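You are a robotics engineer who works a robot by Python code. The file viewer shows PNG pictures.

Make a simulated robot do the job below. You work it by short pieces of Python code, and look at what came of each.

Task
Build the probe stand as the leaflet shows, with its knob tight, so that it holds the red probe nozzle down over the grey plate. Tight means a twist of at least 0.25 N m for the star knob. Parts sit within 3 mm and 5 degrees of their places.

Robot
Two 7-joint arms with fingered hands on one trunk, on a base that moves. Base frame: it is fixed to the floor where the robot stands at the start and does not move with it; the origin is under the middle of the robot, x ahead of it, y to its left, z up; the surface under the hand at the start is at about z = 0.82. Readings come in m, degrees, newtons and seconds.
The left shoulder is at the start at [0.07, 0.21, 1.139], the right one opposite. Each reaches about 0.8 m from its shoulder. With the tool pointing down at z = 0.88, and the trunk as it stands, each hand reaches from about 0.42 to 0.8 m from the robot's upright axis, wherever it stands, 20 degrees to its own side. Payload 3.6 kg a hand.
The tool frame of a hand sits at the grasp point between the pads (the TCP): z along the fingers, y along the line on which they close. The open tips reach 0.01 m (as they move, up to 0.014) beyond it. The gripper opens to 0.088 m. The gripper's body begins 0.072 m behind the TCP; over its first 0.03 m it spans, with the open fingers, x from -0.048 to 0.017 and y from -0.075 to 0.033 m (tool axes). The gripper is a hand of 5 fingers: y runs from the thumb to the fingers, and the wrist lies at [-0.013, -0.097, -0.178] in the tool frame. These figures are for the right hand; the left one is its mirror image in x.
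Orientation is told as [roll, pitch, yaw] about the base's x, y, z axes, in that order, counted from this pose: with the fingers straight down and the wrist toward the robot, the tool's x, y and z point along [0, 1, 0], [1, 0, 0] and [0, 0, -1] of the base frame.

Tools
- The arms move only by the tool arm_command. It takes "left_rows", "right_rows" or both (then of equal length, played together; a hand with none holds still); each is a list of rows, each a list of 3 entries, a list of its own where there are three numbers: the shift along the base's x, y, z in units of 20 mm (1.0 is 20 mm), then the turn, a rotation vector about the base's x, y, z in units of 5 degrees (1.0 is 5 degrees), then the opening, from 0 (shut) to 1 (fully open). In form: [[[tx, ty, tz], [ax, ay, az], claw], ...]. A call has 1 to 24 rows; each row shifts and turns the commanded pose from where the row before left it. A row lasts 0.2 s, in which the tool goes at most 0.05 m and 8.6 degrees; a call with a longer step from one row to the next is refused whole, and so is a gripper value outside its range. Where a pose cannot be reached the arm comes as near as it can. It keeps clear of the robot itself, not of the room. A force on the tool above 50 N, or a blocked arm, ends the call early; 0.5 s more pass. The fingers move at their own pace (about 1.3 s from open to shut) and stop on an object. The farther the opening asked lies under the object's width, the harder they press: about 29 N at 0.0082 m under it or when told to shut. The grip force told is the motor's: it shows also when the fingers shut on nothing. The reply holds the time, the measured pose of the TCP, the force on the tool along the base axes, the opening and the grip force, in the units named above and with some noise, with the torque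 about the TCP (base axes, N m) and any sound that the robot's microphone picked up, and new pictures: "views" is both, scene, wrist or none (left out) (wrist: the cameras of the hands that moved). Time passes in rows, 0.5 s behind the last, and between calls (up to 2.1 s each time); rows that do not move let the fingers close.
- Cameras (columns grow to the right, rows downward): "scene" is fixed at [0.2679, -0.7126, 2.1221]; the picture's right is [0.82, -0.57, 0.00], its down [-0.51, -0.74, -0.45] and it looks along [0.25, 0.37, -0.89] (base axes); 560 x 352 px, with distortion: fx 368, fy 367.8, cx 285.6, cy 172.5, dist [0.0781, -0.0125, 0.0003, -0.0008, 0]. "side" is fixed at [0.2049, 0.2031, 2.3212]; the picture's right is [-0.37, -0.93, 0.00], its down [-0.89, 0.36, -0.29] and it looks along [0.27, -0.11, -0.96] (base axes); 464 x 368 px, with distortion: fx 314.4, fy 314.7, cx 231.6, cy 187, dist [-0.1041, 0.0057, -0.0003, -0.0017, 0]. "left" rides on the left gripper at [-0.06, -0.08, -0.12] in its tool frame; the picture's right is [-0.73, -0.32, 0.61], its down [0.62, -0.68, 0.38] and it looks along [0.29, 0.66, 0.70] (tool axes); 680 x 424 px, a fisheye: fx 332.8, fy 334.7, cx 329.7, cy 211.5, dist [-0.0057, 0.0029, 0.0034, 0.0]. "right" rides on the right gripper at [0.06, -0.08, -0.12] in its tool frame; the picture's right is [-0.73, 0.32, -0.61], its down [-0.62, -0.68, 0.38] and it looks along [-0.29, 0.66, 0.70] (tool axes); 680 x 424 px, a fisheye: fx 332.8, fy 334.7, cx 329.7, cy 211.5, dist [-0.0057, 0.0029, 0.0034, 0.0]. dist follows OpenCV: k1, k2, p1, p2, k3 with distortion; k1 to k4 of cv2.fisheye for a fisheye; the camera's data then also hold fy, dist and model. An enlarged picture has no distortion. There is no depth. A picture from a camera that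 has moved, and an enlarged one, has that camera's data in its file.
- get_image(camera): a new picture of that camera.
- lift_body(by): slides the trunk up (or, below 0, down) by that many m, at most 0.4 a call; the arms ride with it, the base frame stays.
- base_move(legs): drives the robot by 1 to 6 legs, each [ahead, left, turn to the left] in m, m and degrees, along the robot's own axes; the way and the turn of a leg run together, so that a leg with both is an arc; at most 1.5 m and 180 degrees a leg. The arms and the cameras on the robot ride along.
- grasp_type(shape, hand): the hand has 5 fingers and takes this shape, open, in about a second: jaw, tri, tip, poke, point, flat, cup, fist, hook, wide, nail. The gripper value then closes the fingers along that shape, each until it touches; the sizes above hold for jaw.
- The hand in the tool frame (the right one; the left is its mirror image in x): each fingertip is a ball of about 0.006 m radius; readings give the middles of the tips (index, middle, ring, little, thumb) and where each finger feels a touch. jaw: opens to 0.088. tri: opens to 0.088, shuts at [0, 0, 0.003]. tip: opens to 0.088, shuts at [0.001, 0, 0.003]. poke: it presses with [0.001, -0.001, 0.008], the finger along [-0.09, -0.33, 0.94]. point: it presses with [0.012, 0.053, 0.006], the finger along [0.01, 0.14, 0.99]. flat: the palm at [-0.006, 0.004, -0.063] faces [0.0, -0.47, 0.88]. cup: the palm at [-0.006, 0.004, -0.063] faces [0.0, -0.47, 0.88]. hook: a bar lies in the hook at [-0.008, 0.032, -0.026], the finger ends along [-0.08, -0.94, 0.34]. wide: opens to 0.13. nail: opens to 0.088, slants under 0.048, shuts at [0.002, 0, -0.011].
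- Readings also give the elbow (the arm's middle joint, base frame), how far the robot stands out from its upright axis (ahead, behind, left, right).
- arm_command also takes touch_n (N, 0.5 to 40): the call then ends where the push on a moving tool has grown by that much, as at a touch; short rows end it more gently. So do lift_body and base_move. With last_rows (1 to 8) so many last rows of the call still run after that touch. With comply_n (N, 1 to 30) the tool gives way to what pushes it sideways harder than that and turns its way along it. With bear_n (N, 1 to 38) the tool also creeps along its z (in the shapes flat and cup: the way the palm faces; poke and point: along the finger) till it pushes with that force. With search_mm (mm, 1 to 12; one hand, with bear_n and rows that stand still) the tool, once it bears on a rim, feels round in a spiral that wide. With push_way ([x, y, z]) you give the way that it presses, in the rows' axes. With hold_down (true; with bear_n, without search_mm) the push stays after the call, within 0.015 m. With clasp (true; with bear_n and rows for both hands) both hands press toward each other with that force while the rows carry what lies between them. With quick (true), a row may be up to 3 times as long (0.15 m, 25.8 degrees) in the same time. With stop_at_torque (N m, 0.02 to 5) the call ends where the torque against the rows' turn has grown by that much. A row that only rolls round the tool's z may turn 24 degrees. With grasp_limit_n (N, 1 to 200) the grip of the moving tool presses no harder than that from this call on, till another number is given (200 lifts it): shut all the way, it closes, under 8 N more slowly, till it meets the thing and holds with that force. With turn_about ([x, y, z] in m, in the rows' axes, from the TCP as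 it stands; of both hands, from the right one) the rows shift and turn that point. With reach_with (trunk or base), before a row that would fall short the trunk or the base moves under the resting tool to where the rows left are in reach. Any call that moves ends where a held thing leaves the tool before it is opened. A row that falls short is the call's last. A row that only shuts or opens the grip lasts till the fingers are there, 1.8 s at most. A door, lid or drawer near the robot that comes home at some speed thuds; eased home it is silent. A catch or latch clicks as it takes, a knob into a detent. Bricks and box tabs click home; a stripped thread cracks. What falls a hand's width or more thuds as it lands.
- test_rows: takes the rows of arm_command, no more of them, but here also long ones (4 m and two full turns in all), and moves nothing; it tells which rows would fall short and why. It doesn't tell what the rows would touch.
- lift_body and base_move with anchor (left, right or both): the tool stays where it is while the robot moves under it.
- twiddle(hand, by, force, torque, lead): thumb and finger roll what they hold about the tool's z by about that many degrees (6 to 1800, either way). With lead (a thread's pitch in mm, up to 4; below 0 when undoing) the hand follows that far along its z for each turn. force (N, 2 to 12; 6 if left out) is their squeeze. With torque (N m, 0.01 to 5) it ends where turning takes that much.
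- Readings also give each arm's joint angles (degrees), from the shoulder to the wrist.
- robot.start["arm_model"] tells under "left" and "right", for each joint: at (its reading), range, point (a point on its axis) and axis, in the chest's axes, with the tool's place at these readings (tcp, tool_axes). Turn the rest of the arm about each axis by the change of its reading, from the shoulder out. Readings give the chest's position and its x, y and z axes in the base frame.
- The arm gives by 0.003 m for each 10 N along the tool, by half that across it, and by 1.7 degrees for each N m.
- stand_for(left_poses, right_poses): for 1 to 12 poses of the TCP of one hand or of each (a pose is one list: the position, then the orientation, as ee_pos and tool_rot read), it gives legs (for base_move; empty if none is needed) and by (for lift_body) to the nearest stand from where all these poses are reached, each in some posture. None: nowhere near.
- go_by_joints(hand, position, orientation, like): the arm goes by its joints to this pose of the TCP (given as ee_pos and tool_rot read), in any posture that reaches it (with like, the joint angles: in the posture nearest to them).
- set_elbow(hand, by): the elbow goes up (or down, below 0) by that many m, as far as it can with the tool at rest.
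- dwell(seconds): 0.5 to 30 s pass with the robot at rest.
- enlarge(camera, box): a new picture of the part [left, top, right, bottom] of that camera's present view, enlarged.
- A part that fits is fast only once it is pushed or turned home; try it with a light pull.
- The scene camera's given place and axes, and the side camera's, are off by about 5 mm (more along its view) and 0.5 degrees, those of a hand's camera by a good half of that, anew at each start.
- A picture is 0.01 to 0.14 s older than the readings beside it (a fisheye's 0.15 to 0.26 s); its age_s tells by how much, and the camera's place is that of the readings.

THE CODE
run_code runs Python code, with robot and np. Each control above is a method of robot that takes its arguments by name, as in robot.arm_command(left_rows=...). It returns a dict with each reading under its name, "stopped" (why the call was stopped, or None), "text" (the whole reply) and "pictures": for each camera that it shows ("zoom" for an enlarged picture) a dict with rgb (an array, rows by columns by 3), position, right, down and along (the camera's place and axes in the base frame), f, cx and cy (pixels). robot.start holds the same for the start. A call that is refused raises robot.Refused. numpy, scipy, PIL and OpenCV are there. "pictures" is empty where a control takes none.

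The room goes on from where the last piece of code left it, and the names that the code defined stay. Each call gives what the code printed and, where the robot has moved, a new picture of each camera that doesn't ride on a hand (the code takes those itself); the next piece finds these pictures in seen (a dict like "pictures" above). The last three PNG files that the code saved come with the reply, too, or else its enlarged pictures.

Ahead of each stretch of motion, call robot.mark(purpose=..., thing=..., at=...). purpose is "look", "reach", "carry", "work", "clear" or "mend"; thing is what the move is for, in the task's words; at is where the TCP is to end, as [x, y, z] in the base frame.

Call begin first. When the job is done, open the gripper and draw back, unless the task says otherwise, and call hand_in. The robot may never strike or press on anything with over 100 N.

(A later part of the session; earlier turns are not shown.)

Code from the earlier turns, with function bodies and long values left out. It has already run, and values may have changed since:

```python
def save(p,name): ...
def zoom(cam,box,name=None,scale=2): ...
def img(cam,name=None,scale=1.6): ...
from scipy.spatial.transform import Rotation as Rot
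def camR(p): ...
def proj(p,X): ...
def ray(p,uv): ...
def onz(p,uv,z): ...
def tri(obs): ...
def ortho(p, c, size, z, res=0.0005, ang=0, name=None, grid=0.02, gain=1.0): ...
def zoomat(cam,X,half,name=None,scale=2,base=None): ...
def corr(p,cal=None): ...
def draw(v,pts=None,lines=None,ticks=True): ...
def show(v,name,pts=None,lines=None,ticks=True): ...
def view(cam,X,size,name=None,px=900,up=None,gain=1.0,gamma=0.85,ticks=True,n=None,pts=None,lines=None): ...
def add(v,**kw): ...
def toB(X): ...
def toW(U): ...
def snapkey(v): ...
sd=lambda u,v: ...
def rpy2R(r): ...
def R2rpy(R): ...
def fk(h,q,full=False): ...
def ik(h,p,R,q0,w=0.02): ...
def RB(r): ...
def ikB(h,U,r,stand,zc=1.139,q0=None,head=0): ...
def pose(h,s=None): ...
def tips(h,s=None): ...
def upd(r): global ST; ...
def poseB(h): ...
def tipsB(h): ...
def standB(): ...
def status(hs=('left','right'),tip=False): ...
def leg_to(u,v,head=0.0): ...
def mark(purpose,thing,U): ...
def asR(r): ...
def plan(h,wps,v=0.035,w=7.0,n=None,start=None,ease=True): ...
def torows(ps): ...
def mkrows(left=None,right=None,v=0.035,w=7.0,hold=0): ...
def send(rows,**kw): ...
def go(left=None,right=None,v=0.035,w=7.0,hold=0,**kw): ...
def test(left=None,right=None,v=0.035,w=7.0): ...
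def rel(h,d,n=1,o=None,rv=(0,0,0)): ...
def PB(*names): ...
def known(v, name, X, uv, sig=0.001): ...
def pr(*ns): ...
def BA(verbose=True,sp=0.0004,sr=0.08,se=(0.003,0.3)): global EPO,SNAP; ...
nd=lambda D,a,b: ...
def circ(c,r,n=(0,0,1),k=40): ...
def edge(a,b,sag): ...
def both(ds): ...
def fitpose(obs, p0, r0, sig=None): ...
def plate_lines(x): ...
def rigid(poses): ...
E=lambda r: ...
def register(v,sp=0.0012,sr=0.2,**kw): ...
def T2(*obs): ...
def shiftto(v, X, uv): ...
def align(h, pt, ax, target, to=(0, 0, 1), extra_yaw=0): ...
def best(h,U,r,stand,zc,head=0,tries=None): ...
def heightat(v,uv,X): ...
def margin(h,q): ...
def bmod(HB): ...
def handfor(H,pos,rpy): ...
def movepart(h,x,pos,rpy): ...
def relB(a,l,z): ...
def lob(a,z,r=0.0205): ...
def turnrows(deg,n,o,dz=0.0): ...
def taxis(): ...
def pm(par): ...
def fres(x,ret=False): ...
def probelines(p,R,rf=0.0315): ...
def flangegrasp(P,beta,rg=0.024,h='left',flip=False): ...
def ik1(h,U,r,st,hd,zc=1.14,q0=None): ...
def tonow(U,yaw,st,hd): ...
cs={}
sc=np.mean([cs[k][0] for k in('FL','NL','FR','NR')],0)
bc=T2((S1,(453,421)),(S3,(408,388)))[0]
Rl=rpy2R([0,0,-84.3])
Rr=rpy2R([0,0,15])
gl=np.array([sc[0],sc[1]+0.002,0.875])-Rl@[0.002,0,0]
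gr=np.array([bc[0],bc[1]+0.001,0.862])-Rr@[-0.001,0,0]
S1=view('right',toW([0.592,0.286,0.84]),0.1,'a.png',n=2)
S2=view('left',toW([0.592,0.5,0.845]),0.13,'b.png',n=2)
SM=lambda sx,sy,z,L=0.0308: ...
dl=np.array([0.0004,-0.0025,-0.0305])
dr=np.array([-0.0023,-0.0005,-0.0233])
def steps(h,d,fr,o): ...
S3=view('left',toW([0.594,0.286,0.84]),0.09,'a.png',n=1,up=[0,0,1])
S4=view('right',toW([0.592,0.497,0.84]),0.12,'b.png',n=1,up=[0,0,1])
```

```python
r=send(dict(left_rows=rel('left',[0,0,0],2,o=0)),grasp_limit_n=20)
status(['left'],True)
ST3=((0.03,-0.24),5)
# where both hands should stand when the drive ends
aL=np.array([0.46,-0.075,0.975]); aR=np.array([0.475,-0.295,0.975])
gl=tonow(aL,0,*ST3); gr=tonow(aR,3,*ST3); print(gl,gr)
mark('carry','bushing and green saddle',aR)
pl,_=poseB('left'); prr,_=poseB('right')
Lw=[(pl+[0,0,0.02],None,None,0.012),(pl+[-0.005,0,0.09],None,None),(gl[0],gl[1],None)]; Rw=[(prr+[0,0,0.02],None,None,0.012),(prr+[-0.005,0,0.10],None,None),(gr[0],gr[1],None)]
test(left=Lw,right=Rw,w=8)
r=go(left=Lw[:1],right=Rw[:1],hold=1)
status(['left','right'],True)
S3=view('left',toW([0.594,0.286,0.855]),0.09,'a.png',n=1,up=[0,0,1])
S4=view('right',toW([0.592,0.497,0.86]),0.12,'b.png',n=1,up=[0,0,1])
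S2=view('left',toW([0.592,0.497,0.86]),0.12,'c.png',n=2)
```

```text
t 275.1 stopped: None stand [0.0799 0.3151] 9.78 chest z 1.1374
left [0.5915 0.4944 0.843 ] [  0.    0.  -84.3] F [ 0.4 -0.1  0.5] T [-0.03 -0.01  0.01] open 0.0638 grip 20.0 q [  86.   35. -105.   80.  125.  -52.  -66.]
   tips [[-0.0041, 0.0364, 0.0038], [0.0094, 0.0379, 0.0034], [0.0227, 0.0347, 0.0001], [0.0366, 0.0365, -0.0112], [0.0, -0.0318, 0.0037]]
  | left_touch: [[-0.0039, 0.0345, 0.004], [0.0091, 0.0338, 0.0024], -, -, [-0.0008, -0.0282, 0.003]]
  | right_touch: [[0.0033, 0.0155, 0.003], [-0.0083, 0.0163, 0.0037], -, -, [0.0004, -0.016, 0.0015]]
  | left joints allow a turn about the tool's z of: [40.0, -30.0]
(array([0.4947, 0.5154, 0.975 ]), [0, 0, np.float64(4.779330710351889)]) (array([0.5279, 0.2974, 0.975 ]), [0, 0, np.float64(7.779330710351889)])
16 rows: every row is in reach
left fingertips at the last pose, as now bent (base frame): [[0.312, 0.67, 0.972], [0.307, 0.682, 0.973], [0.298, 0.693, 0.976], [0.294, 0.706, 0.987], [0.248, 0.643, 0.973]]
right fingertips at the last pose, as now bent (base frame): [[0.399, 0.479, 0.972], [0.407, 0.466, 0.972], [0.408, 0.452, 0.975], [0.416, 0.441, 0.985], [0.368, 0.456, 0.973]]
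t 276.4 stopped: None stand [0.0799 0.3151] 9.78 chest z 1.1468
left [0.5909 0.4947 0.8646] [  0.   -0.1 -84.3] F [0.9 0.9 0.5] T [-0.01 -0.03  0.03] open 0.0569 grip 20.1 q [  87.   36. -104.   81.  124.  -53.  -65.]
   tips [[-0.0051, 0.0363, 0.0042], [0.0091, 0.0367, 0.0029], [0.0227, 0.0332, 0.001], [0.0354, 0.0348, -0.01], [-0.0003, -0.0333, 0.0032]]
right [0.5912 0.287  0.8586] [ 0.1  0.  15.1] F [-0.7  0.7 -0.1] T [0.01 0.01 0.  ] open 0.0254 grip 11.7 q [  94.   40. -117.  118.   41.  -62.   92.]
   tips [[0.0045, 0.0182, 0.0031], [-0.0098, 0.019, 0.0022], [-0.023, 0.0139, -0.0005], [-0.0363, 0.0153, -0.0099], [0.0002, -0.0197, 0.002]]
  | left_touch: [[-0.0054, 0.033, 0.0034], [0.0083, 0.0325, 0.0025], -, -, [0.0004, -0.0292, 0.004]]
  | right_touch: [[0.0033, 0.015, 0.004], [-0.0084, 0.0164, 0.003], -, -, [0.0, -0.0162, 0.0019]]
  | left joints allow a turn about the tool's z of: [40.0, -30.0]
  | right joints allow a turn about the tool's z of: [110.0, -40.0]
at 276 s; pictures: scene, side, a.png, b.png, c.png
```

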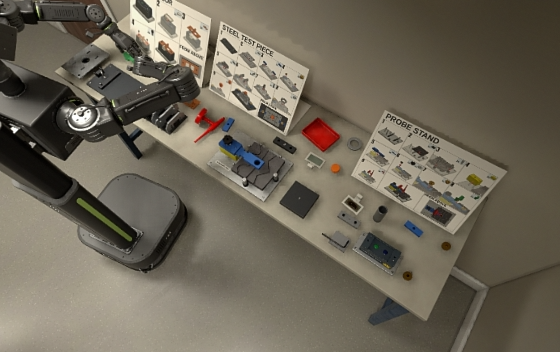

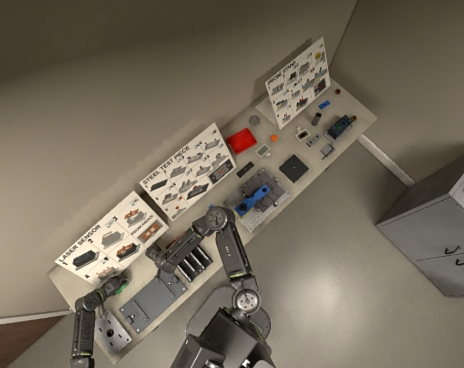

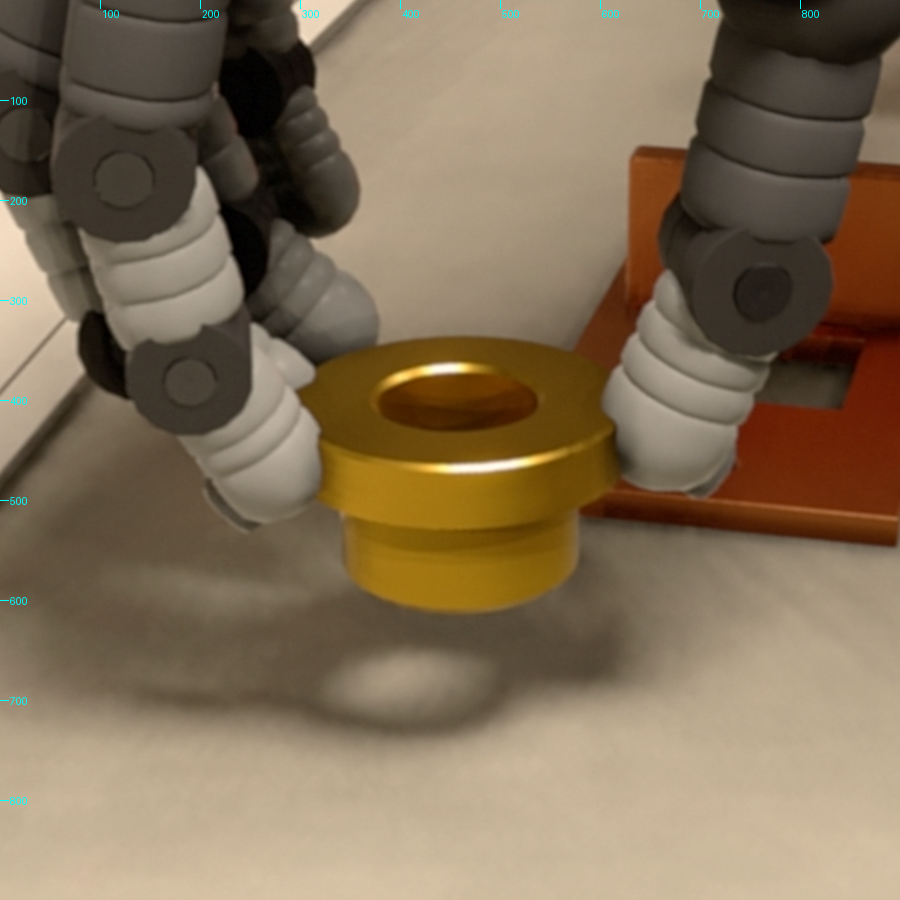

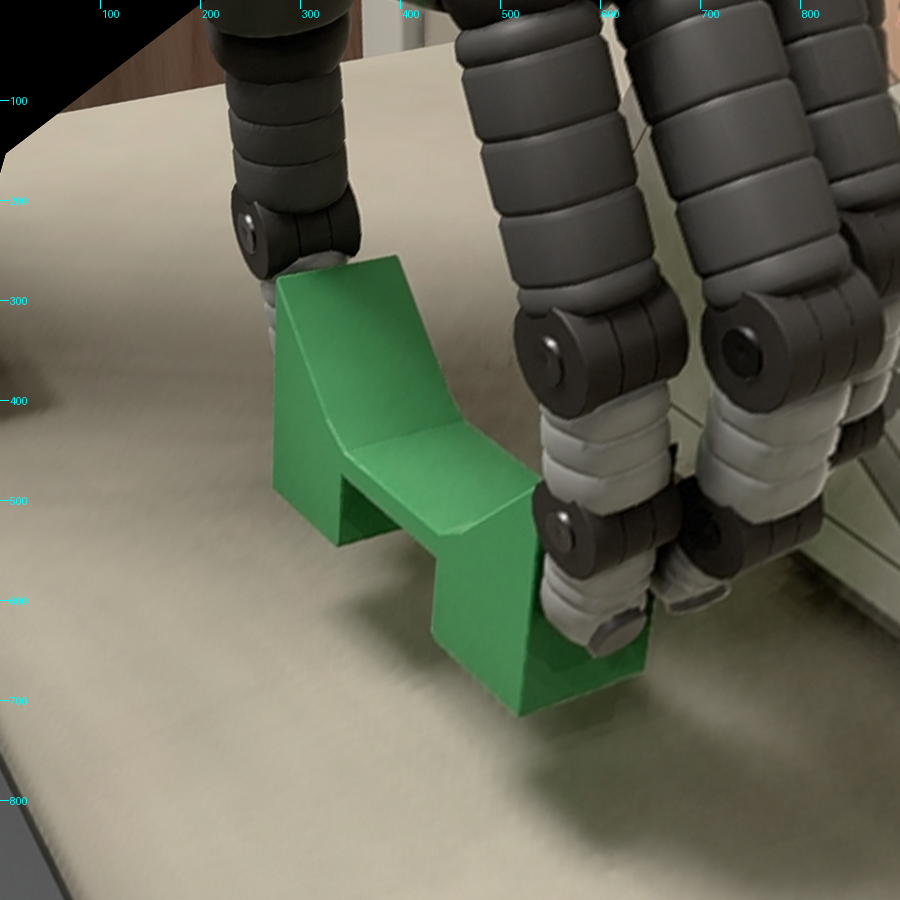

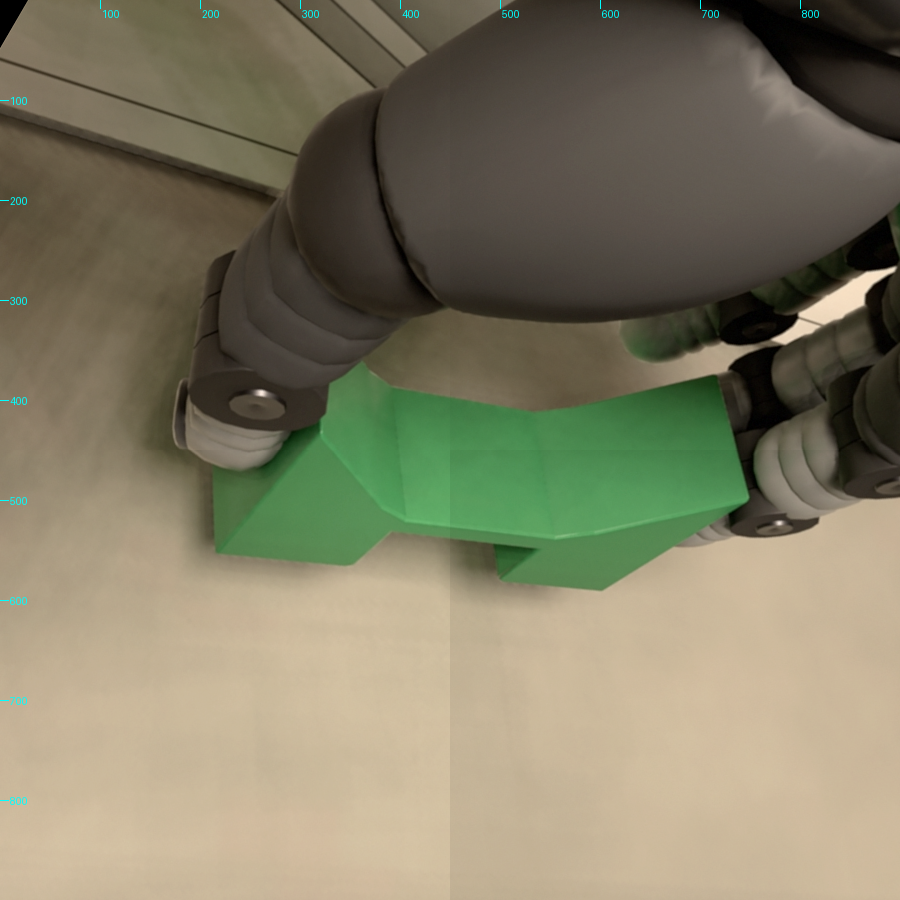

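```python
xs=fitpose([(S2,SM(-1,-1,0.033),(321,431)),(S2,SM(1,1,0.033),(718,375)),(S2,SM(1,-1,0.033),(749,499)),(S2,SM(-1,-1,0),(217,552)),(S2,SM(1,-1,0),(601,590)),(S2,SM(-1,-1,0,0.0118),(352,565)),(S2,SM(1,-1,0,0.0118),(499,580)),
  (S4,SM(-1,-1,0.033),(278,278)),(S4,SM(-1,1,0.033),(397,256)),(S4,SM(-1,-1,0),(273,488)),(S4,SM(1,-1,0),(520,716)),(S4,SM(1,1,0),(644,670)),(S4,SM(-1,-1,0,0.0118),(339,546)),(S4,SM(1,-1,0,0.0118),(432,632))],[0.592,0.497,0.84],[0,0,-84.3])
p,R=poseB('left'); Hs=(R.T@(xs[:3]-p),R.T@E(xs[3:])); print(Hs[0])
aL=np.array([0.50,-0.05,0.985]); aR=np.array([0.475,-0.295,0.975])
gl=tonow(aL,-60,*ST3); gr=tonow(aR,25,*ST3); print(gl,gr)
pl,_=poseB('left'); prr,_=poseB('right')
Lw=[(pl+[-0.005,0,0.06],None,None),(gl[0],gl[1],None)]; Rw=[(prr+[-0.005,0,0.075],None,None),(gr[0],gr[1],None)]
mark('carry','bushing and green saddle',aR)
r=go(left=Lw,right=Rw,w=8)
status(['left','right'])
if not r['stopped']:
    r=upd(robot.base_move(legs=[leg_to(0.03,-0.24,5)]))
    status(['left','right'],True)
```

```text
pose [0.5895 0.4928 0.844 ] [ -5.15  -0.71 -85.51] res 1.7
[-0.0016  0.0017  0.0206]
(array([0.5324, 0.5436, 0.985 ]), [0, 0, np.float64(-55.220669289648114)]) (array([0.5279, 0.2974, 0.975 ]), [0, 0, np.float64(29.779330710351886)])
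t 278.6 stopped: None stand [0.0799 0.3151] 9.78 chest z 1.1404
left [0.5313 0.5434 0.9843] [ -0.4   0.1 -55.3] F [ 0.5  0.5 -0.1] T [-0.01 -0.04 -0.02] open 0.0568 grip 20.2 q [ 110.   57. -111.  111.  111.  -47.  -19.]
right [0.5292 0.2977 0.975 ] [-0.1  0.1 29.7] F [-0.5 -0.4 -0.1] T [-0.01 -0.02 -0.02] open 0.0261 grip 12.1 q [ 110.   47. -109.  133.   61.  -65.   76.]
  | left_touch: [[-0.0045, 0.033, 0.0045], [0.009, 0.0327, 0.0027], -, -, [-0.0004, -0.0288, 0.0031]]
  | right_touch: [[0.0029, 0.0153, 0.0035], [-0.0077, 0.0159, 0.004], -, -, [-0.0002, -0.0162, 0.0022]]
  | left joints allow a turn about the tool's z of: [70.0, -160.0]
  | right joints allow a turn about the tool's z of: [130.0, -140.0]
t 282.1 stopped: None stand [ 0.035  -0.2411] 5.18 chest z 1.1402
left [ 0.5028 -0.0465  0.9848] [ -0.3   0.  -60.2] F [ 0.1 -0.4 -0.7] T [ 0.01 -0.01  0.  ] open 0.057 grip 19.2 q [ 110.   57. -111.  111.  111.  -47.  -19.]
   tips [[-0.0051, 0.0363, 0.0042], [0.0091, 0.0367, 0.0029], [0.0227, 0.0332, 0.001], [0.0354, 0.0348, -0.01], [0.0003, -0.0333, 0.0039]]
right [ 0.4786 -0.2902  0.9755] [-0.1  0.1 24.9] F [ 0.2 -0.2 -0.8] T [0.02 0.06 0.01] open 0.0262 grip 12.4 q [ 110.   47. -109.  134.   61.  -65.   76.]
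   tips [[0.0045, 0.0182, 0.0031], [-0.0098, 0.019, 0.0022], [-0.023, 0.0139, -0.0005], [-0.0363, 0.0153, -0.0099], [0.0002, -0.0197, 0.002]]
  | left_touch: [[-0.0046, 0.0328, 0.0043], [0.0087, 0.0335, 0.0032], -, -, [0.0009, -0.029, 0.0033]]
  | right_touch: [[0.0029, 0.0162, 0.0026], [-0.0082, 0.0161, 0.003], -, -, [-0.0001, -0.0165, 0.0015]]
at 282 s; pictures: scene, side
```

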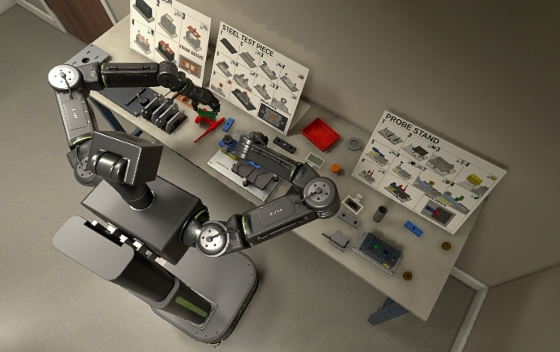

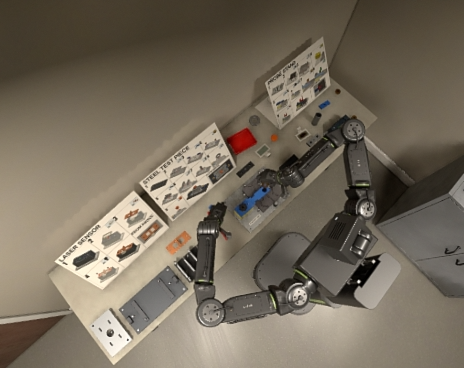

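```python
Rr=rpy2R([0,0,25]); hole=np.array([0.475,-0.295,0.887])
t=hole+[0,0,0.026]-Rr@[-0.001,-0.0005,0]
mark('carry','bushing',t-[0,0,0.02])
r=go(right=[(t+[0,0,0.012],Rr,None),(t,None,None,0.012)],v=0.025,hold=2)
status(['right'])
X=toW(hole+[0,0,0.012])
A1=view('right',X,0.085,'a.png',n=2,up=[0,0,1],pts=[toW(hole)])
A2=view('left',X,0.085,'b.png',n=2,up=[0,0,1],pts=[toW(hole)])
```

```text
t 283.6 stopped: None stand [ 0.035  -0.2411] 5.18 chest z 1.1392
right [ 0.475  -0.2935  0.9123] [-0.1  0.1 24.9] F [ 0.1  0.6 -1.4] T [-0.01  0.01  0.  ] open 0.0262 grip 12.5 q [ 101.   46. -113.  134.   47.  -63.   81.]
  | left_touch: [[-0.0047, 0.0324, 0.0044], [0.0086, 0.0341, 0.003], -, -, [0.0001, -0.0292, 0.0025]]
  | right_touch: [[0.0031, 0.0162, 0.0031], [-0.0078, 0.0161, 0.0025], -, -, [-0.0005, -0.016, 0.0021]]
  | right joints allow a turn about the tool's z of: [130.0, -40.0]
at 284 s; pictures: scene, side, a.png, b.png
```

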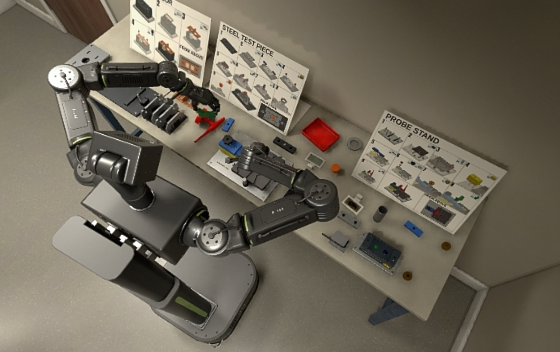

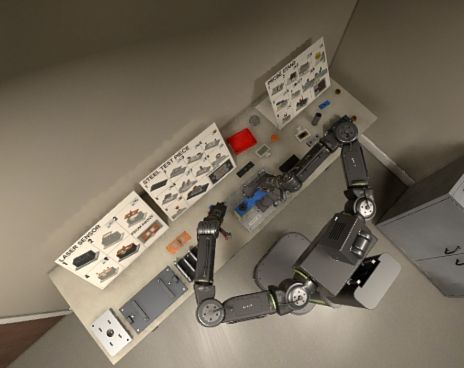

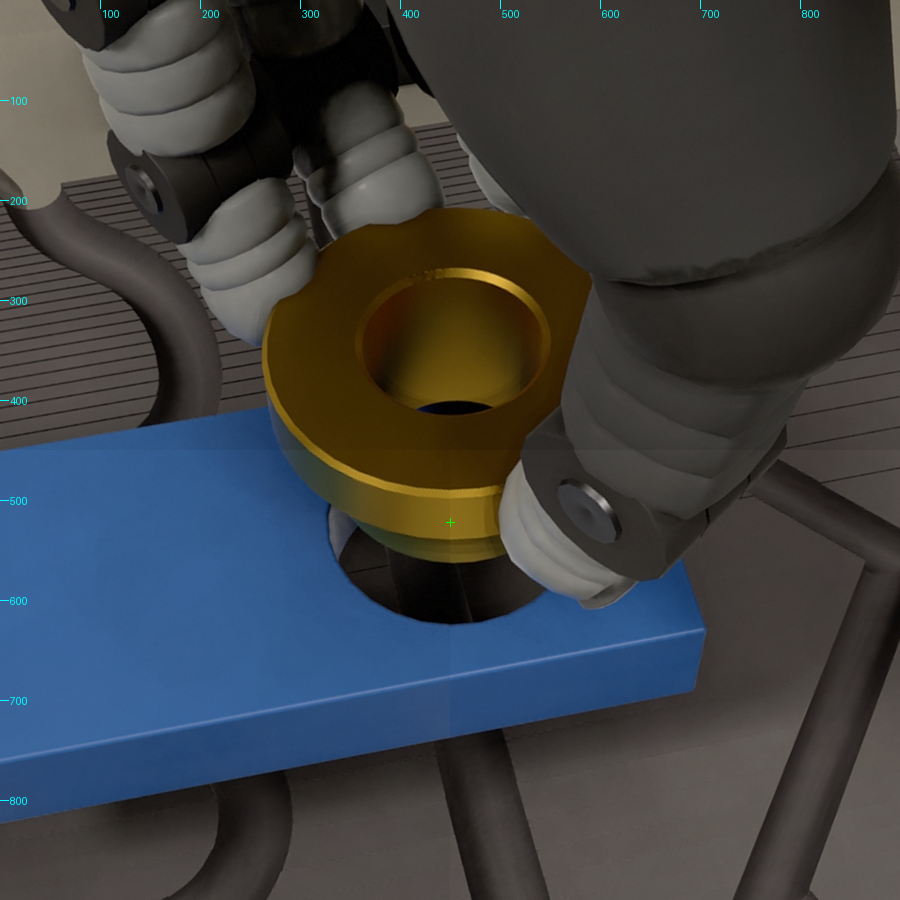

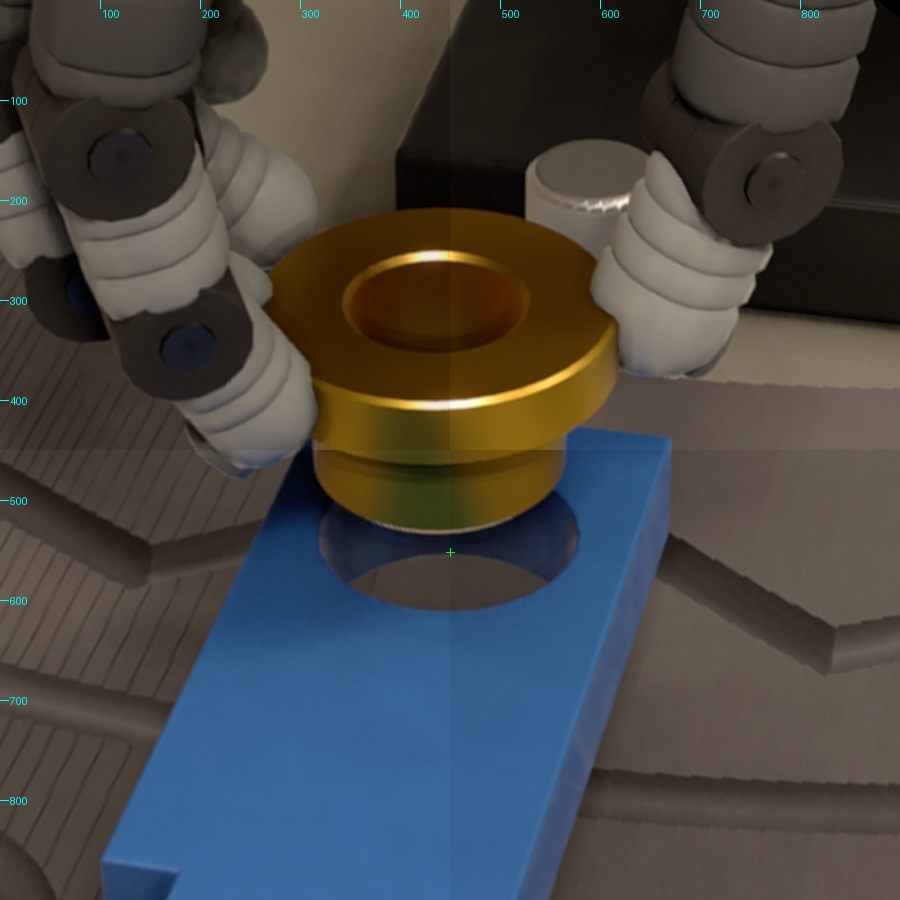

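```python
rows=rel('right',[-0.0011,0.0003,-0.004],1)+rel('right',[0,0,-0.018],6)
r=send(dict(right_rows=rows),touch_n=3.5)
status(['right'],True)
X=toW(hole+[0,0,0.004])
A2=view('left',X,0.075,'b.png',n=2,up=[0,0,1])
A1=view('right',X,0.075,'a.png',n=2,up=[0,0,1])
```

```text
t 285.6 stopped: stopped in row 7 (right hand): the force on the tool changed by as much as was asked; the commanded pose now lies on the row's line, as far along as the tool got stand [ 0.035  -0.2411] 5.18 chest z 1.1393
right [ 0.4745 -0.2931  0.8978] [-0.1  0.1 24.9] F [-0.1 -0.4 -0.3] T [-0.01 -0.01 -0.01] open 0.0266 grip 12.0 q [ 100.   46. -114.  133.   44.  -63.   82.]
   tips [[0.0045, 0.0182, 0.0031], [-0.0098, 0.019, 0.0022], [-0.023, 0.0139, -0.0005], [-0.0363, 0.0153, -0.0099], [0.0002, -0.0197, 0.002]]
  | left_touch: [[-0.0049, 0.033, 0.0043], [0.0101, 0.0329, 0.0025], -, -, [-0.0013, -0.0292, 0.0023]]
  | right_touch: [[0.0038, 0.0159, 0.0031], [-0.0082, 0.0166, 0.0034], -, -, [0.0, -0.0154, 0.0023]]
  | right joints allow a turn about the tool's z of: [130.0, -40.0]
  | stopped in row 7 (right hand): the force on the tool changed by as much as was asked; the commanded pose now lies on the row's line, as far along as the tool got
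at 286 s; pictures: scene, side, b.png, a.png
```

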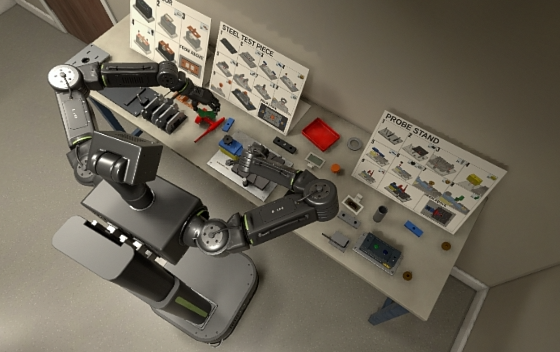

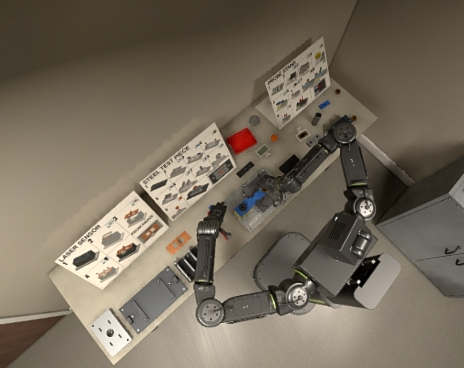

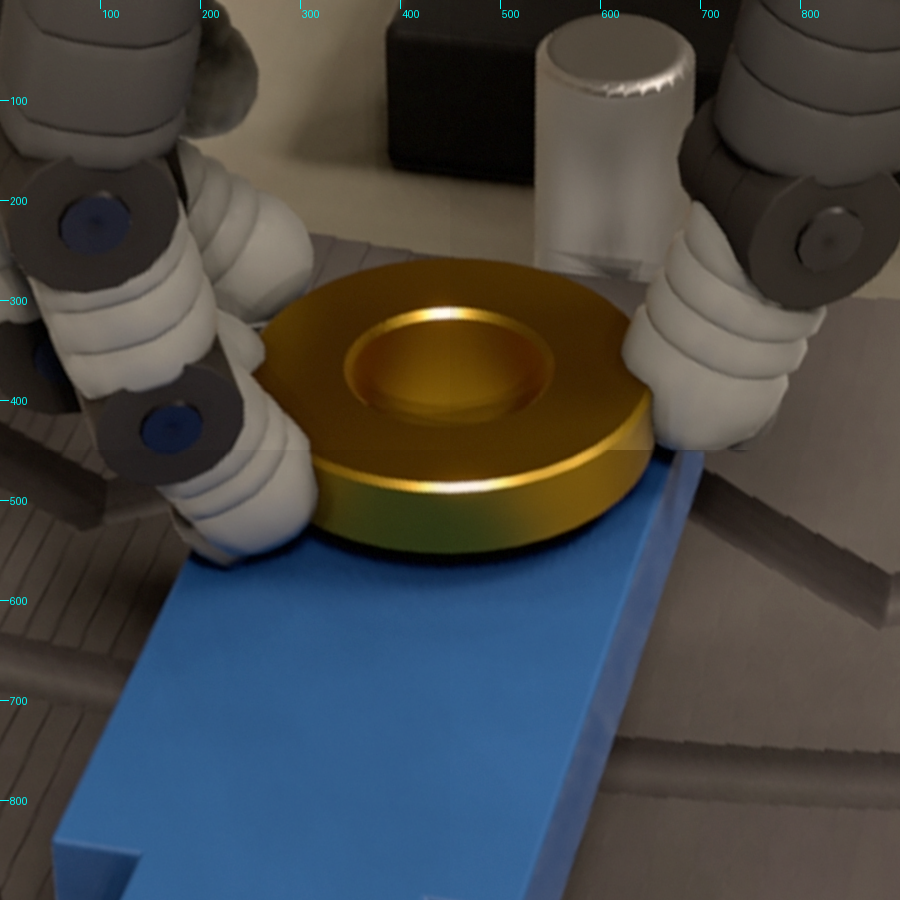

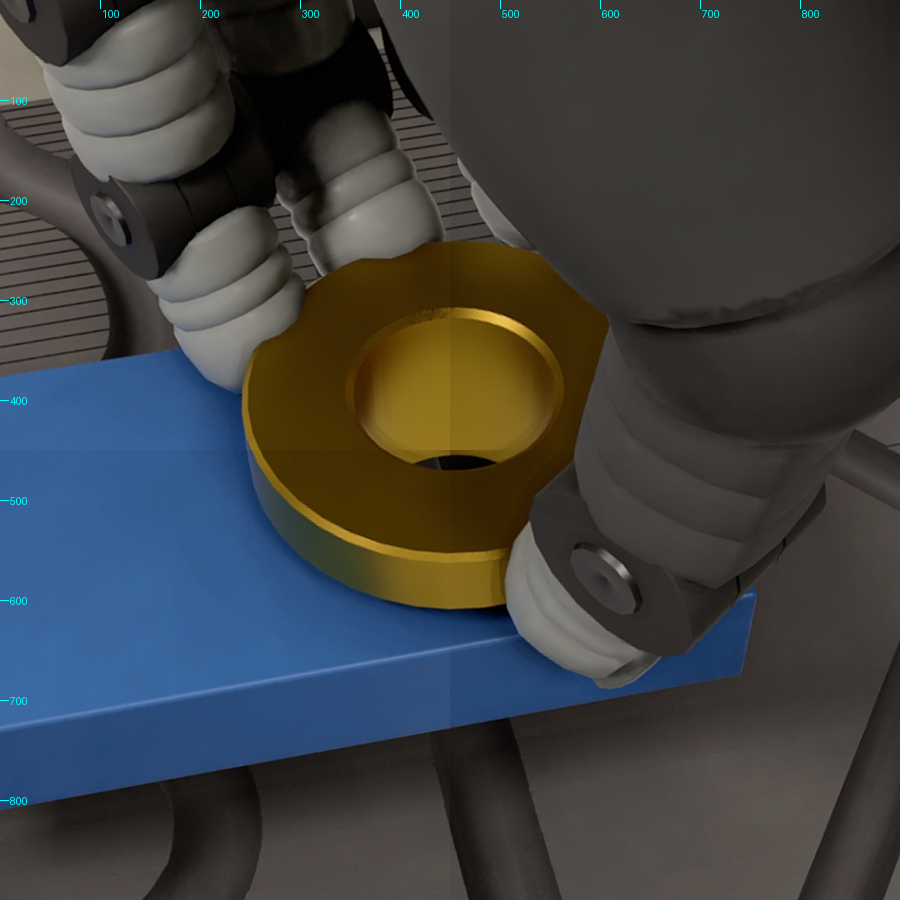

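```python
pR,_=poseB('right')
mark('clear','bushing',pR+[0,0,0.03])
send(dict(right_rows=rel('right',[0,0,0],1,o=0.55)+rel('right',[0,0,0.008],1,o=0.55)+rel('right',[0,0,0.022],1,o=0.55)))
status(['right'])
neck=np.array([0.4763,-0.2303,0.875])
hp,hR=handfor(Hs,neck+[0,0,0.021],[0,0,-0.9]); print(hp,R2rpy(hR))
obsR=np.array([0.525,-0.42,0.94])
Lw=[(hp+[0.005,0.075,0.06],[0,0,-20],None),(hp+[0,0.005,0.035],hR,None),(hp,hR,None,0.014)]
Rw=[(pR+[0.015,-0.05,0.05],[0,0,45],None),(obsR,[0,0,76],None),(obsR+[0,-0.001,0],[0,0,76],None,0.0004)]
test(left=Lw,right=Rw)
mark('carry','green saddle',hp-[0,0,0.02])
r=go(left=Lw,right=Rw,hold=2)
status(['left','right'],True)
X=toW(neck+[0,0,0.02])
A1=view('right',X+toW([0,-0.015,0]),0.12,'a.png',n=2,up=[0,0,1],px=1000)
A2=view('left',X,0.12,'b.png',n=2,up=[0,0,1],px=1000)
```

```text
t 287.7 stopped: None stand [ 0.035  -0.2411] 5.18 chest z 1.1394
right [ 0.4737 -0.2925  0.9288] [-0.2  0.1 24.9] F [ 0.2 -0.6 -0.3] T [ 0.02 -0.02  0.  ] open 0.0476 grip 0.1 q [ 103.   47. -112.  134.   50.  -64.   80.]
  | left_touch: [[-0.0052, 0.033, 0.0042], [0.0082, 0.0336, 0.002], -, -, [0.0002, -0.0288, 0.004]]
  | right joints allow a turn about the tool's z of: [130.0, -160.0]
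[ 0.4748 -0.2306  0.9167] [5.166  0.5045 0.3392]
13 rows: every row is in reach
left fingertips at the last pose, as now bent (base frame): [[0.561, -0.037, 0.913], [0.557, -0.024, 0.916], [0.548, -0.013, 0.918], [0.546, -0.001, 0.93], [0.495, -0.058, 0.915]]
right fingertips at the last pose, as now bent (base frame): [[0.632, -0.177, 0.937], [0.647, -0.175, 0.937], [0.66, -0.173, 0.939], [0.673, -0.17, 0.949], [0.645, -0.237, 0.937]]
t 291.9 stopped: None stand [ 0.035  -0.2411] 5.18 chest z 1.1398
left [ 0.4753 -0.2308  0.9176] [5.1 0.6 0.2] F [0.7 0.2 0.2] T [-0.01 -0.01 -0.01] open 0.0571 grip 20.8 q [ 114.    7. -120.  117.   63.  -70.  111.]
   tips [[-0.0051, 0.0363, 0.0042], [0.009, 0.0371, 0.0027], [0.0227, 0.0332, 0.001], [0.0354, 0.0348, -0.01], [-0.0001, -0.0332, 0.003]]
right [ 0.525  -0.4217  0.9401] [ 0.3 -0.3 76. ] F [ 0.3 -1.2 -0.1] T [0.02 0.02 0.03] open 0.0476 grip 0.0 q [ 105.   67. -112.  108.  117.  -50.  -41.]
   tips [[0.0053, 0.0298, 0.0033], [-0.0091, 0.0297, 0.0028], [-0.023, 0.0303, 0.0004], [-0.036, 0.0318, -0.0093], [0.0005, -0.0301, 0.0024]]
  | left_touch: [[-0.0048, 0.0335, 0.0047], [0.0087, 0.0332, 0.0023], -, -, [0.0004, -0.0288, 0.0029]]
  | left joints allow a turn about the tool's z of: [60.0, -60.0]
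  | right joints allow a turn about the tool's z of: [170.0, -70.0]
at 292 s; pictures: scene, side, a.png, b.png
```

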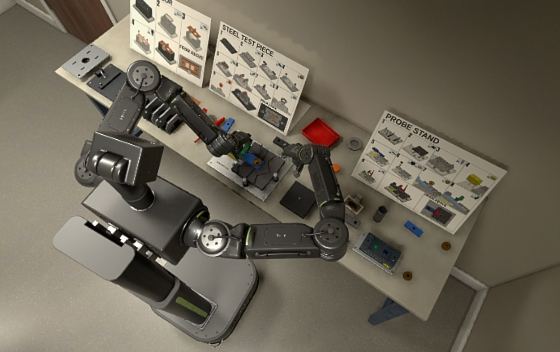

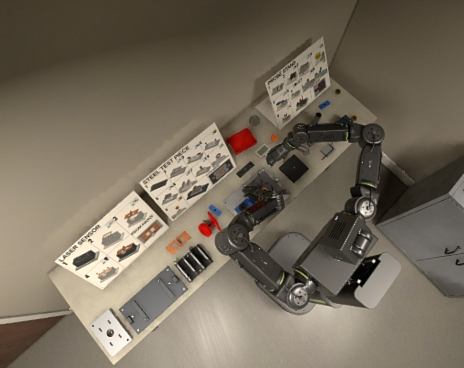

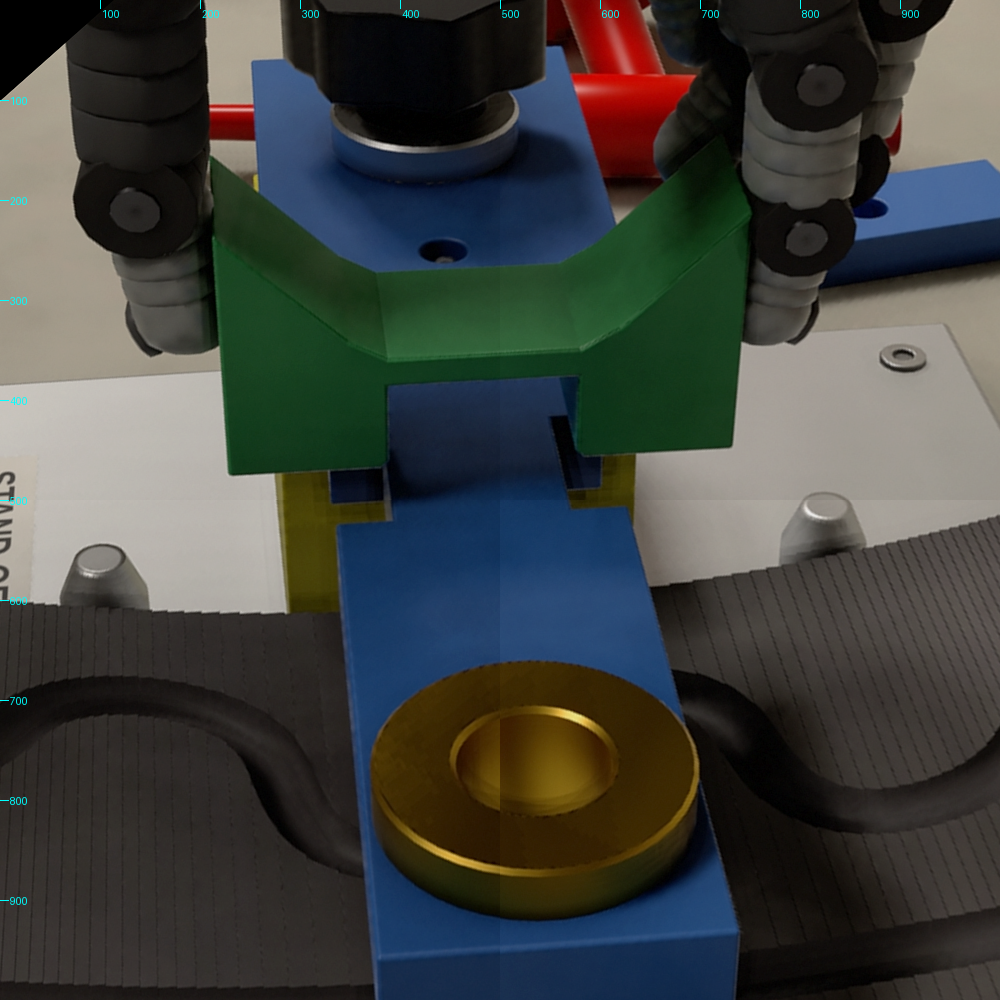

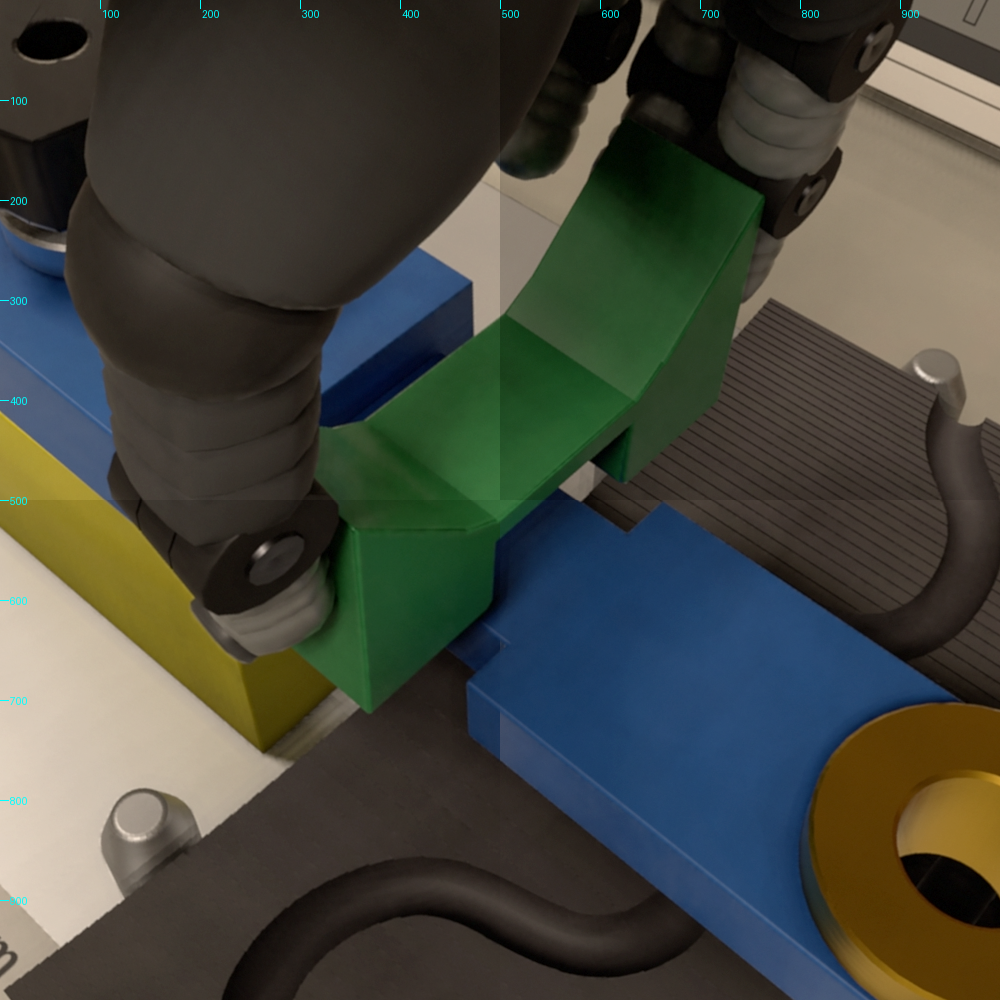

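```python
N=[T2((A1,a),(A2,b)) for a,b in (((336,523),(467,683)),((392,520),(507,642)),((573,508),(629,531)),((626,506),(664,502)))]
for n in N: print(n)
N=np.array([n[0] for n in N]); nc=N.mean(0)
# register both views on the shoulder corners' middle
def mid(v,uvs): return np.mean(uvs,0)
B1=shiftto(A1,toW(N[1]),(392,520)); B2=shiftto(A2,toW(N[1]),(507,642))
xs=fitpose([(B1,SM(-1,-1,0),(230,475)),(B1,SM(-1,-1,0,0.0118),(386,467)),(B1,SM(1,-1,0,0.0118),(582,455)),(B1,SM(1,-1,0),(732,447)),(B1,SM(-1,-1,0.033),(214,238)),(B1,SM(1,-1,0.033),(752,210)),(B1,SM(-1,1,0.033),(210,156)),(B1,SM(1,1,0.033),(725,138)),
 (B2,SM(-1,-1,0),(369,712)),(B2,SM(-1,-1,0,0.0118),(492,605)),(B2,SM(1,-1,0,0.0118),(624,483)),(B2,SM(1,-1,0),(716,405)),(B2,SM(-1,-1,0.033),(355,529)),(B2,SM(1,-1,0.033),(764,198)),(B2,SM(1,1,0.033),(637,117))],neck+[0,0,0.021],[0,0,0])
print('shoulder mid',nc,'left shoulder',toB(onz(corr(B1),(550,417),nc[2])))
for a,b in (((386,467),(492,605)),((582,455),(624,483)),((230,475),(369,712)),((732,447),(716,405)),((579,376),(630,424))): print(T2((B1,a),(B2,b)))
print('bushing',T2((A1,(535,758)),(A2,(975,848))))
```

```text
(array([ 0.4565, -0.2428,  0.8915]), array([0.2, 0.2]))
(array([ 0.4635, -0.2426,  0.8913]), array([0., 0.]))
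(array([ 0.4855, -0.2431,  0.8913]), array([0.2, 0.2]))
(array([ 0.4919, -0.2436,  0.8913]), array([0.3, 0.3]))
pose [ 0.4749 -0.2309  0.8977] [ 2.66  0.74 -1.16] res 2.5
shoulder mid [ 0.4743 -0.243   0.8914] left shoulder [ 0.4858 -0.2223  0.8914]
(array([ 0.463 , -0.2408,  0.8978]), array([0.1, 0.1]))
(array([ 0.4868, -0.2408,  0.8974]), array([0.2, 0.2]))
(array([ 0.4443, -0.2401,  0.8978]), array([0.1, 0.1]))
(array([ 0.505 , -0.2412,  0.897 ]), array([0.6, 0.6]))
(array([ 0.4861, -0.2413,  0.909 ]), array([0.3, 0.3]))
bushing (array([ 0.4732, -0.2957,  0.8973]), array([0.4, 0.4]))
at 292 s; pictures: none, as the robot has not moved
```

```python
p,R=poseB('left')
np_,nR=movepart('left',xs,[0.4746,-0.2325,0.8950],[0,0,-0.9])
d=np_-p; rv=Rot.from_matrix(nR@R.T).as_rotvec(degrees=True); print(d,rv)
rows=rel('left',d,2,rv=rv)+rel('left',[0,0,-0.017],7)
mark('carry','green saddle',np_-[0,0,0.016])
r=send(dict(left_rows=rows),touch_n=4)
status(['left'],True)
X=toW(neck+[0,0,0.012])
A1=view('right',X,0.1,'a.png',n=2,up=[0,0,1],px=1000,gamma=0.7)
A2=view('left',X,0.1,'b.png',n=2,up=[0,0,1],px=1000,gamma=0.7)
```

```text
[-0.0006 -0.0006 -0.0027] [-2.6759 -0.6903  0.279 ]
t 294.1 stopped: None stand [ 0.035  -0.2411] 5.18 chest z 1.1399
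left [ 0.4748 -0.2326  0.8995] [ 2.8 -0.3  0.8] F [-1.1 -0.7  0.1] T [ 0.01 -0.01 -0.04] open 0.0571 grip 20.3 q [ 112.    7. -122.  118.   58.  -69.  116.]
   tips [[-0.0051, 0.0363, 0.0042], [0.009, 0.0371, 0.0027], [0.0227, 0.0332, 0.001], [0.0354, 0.0348, -0.01], [-0.0009, -0.0332, 0.0035]]
  | left_touch: [[-0.0056, 0.0334, 0.0039], [0.0091, 0.0328, 0.0016], -, -, [-0.0002, -0.0289, 0.0026]]
  | left joints allow a turn about the tool's z of: [60.0, -70.0]
at 294 s; pictures: scene, side, a.png, b.png
```

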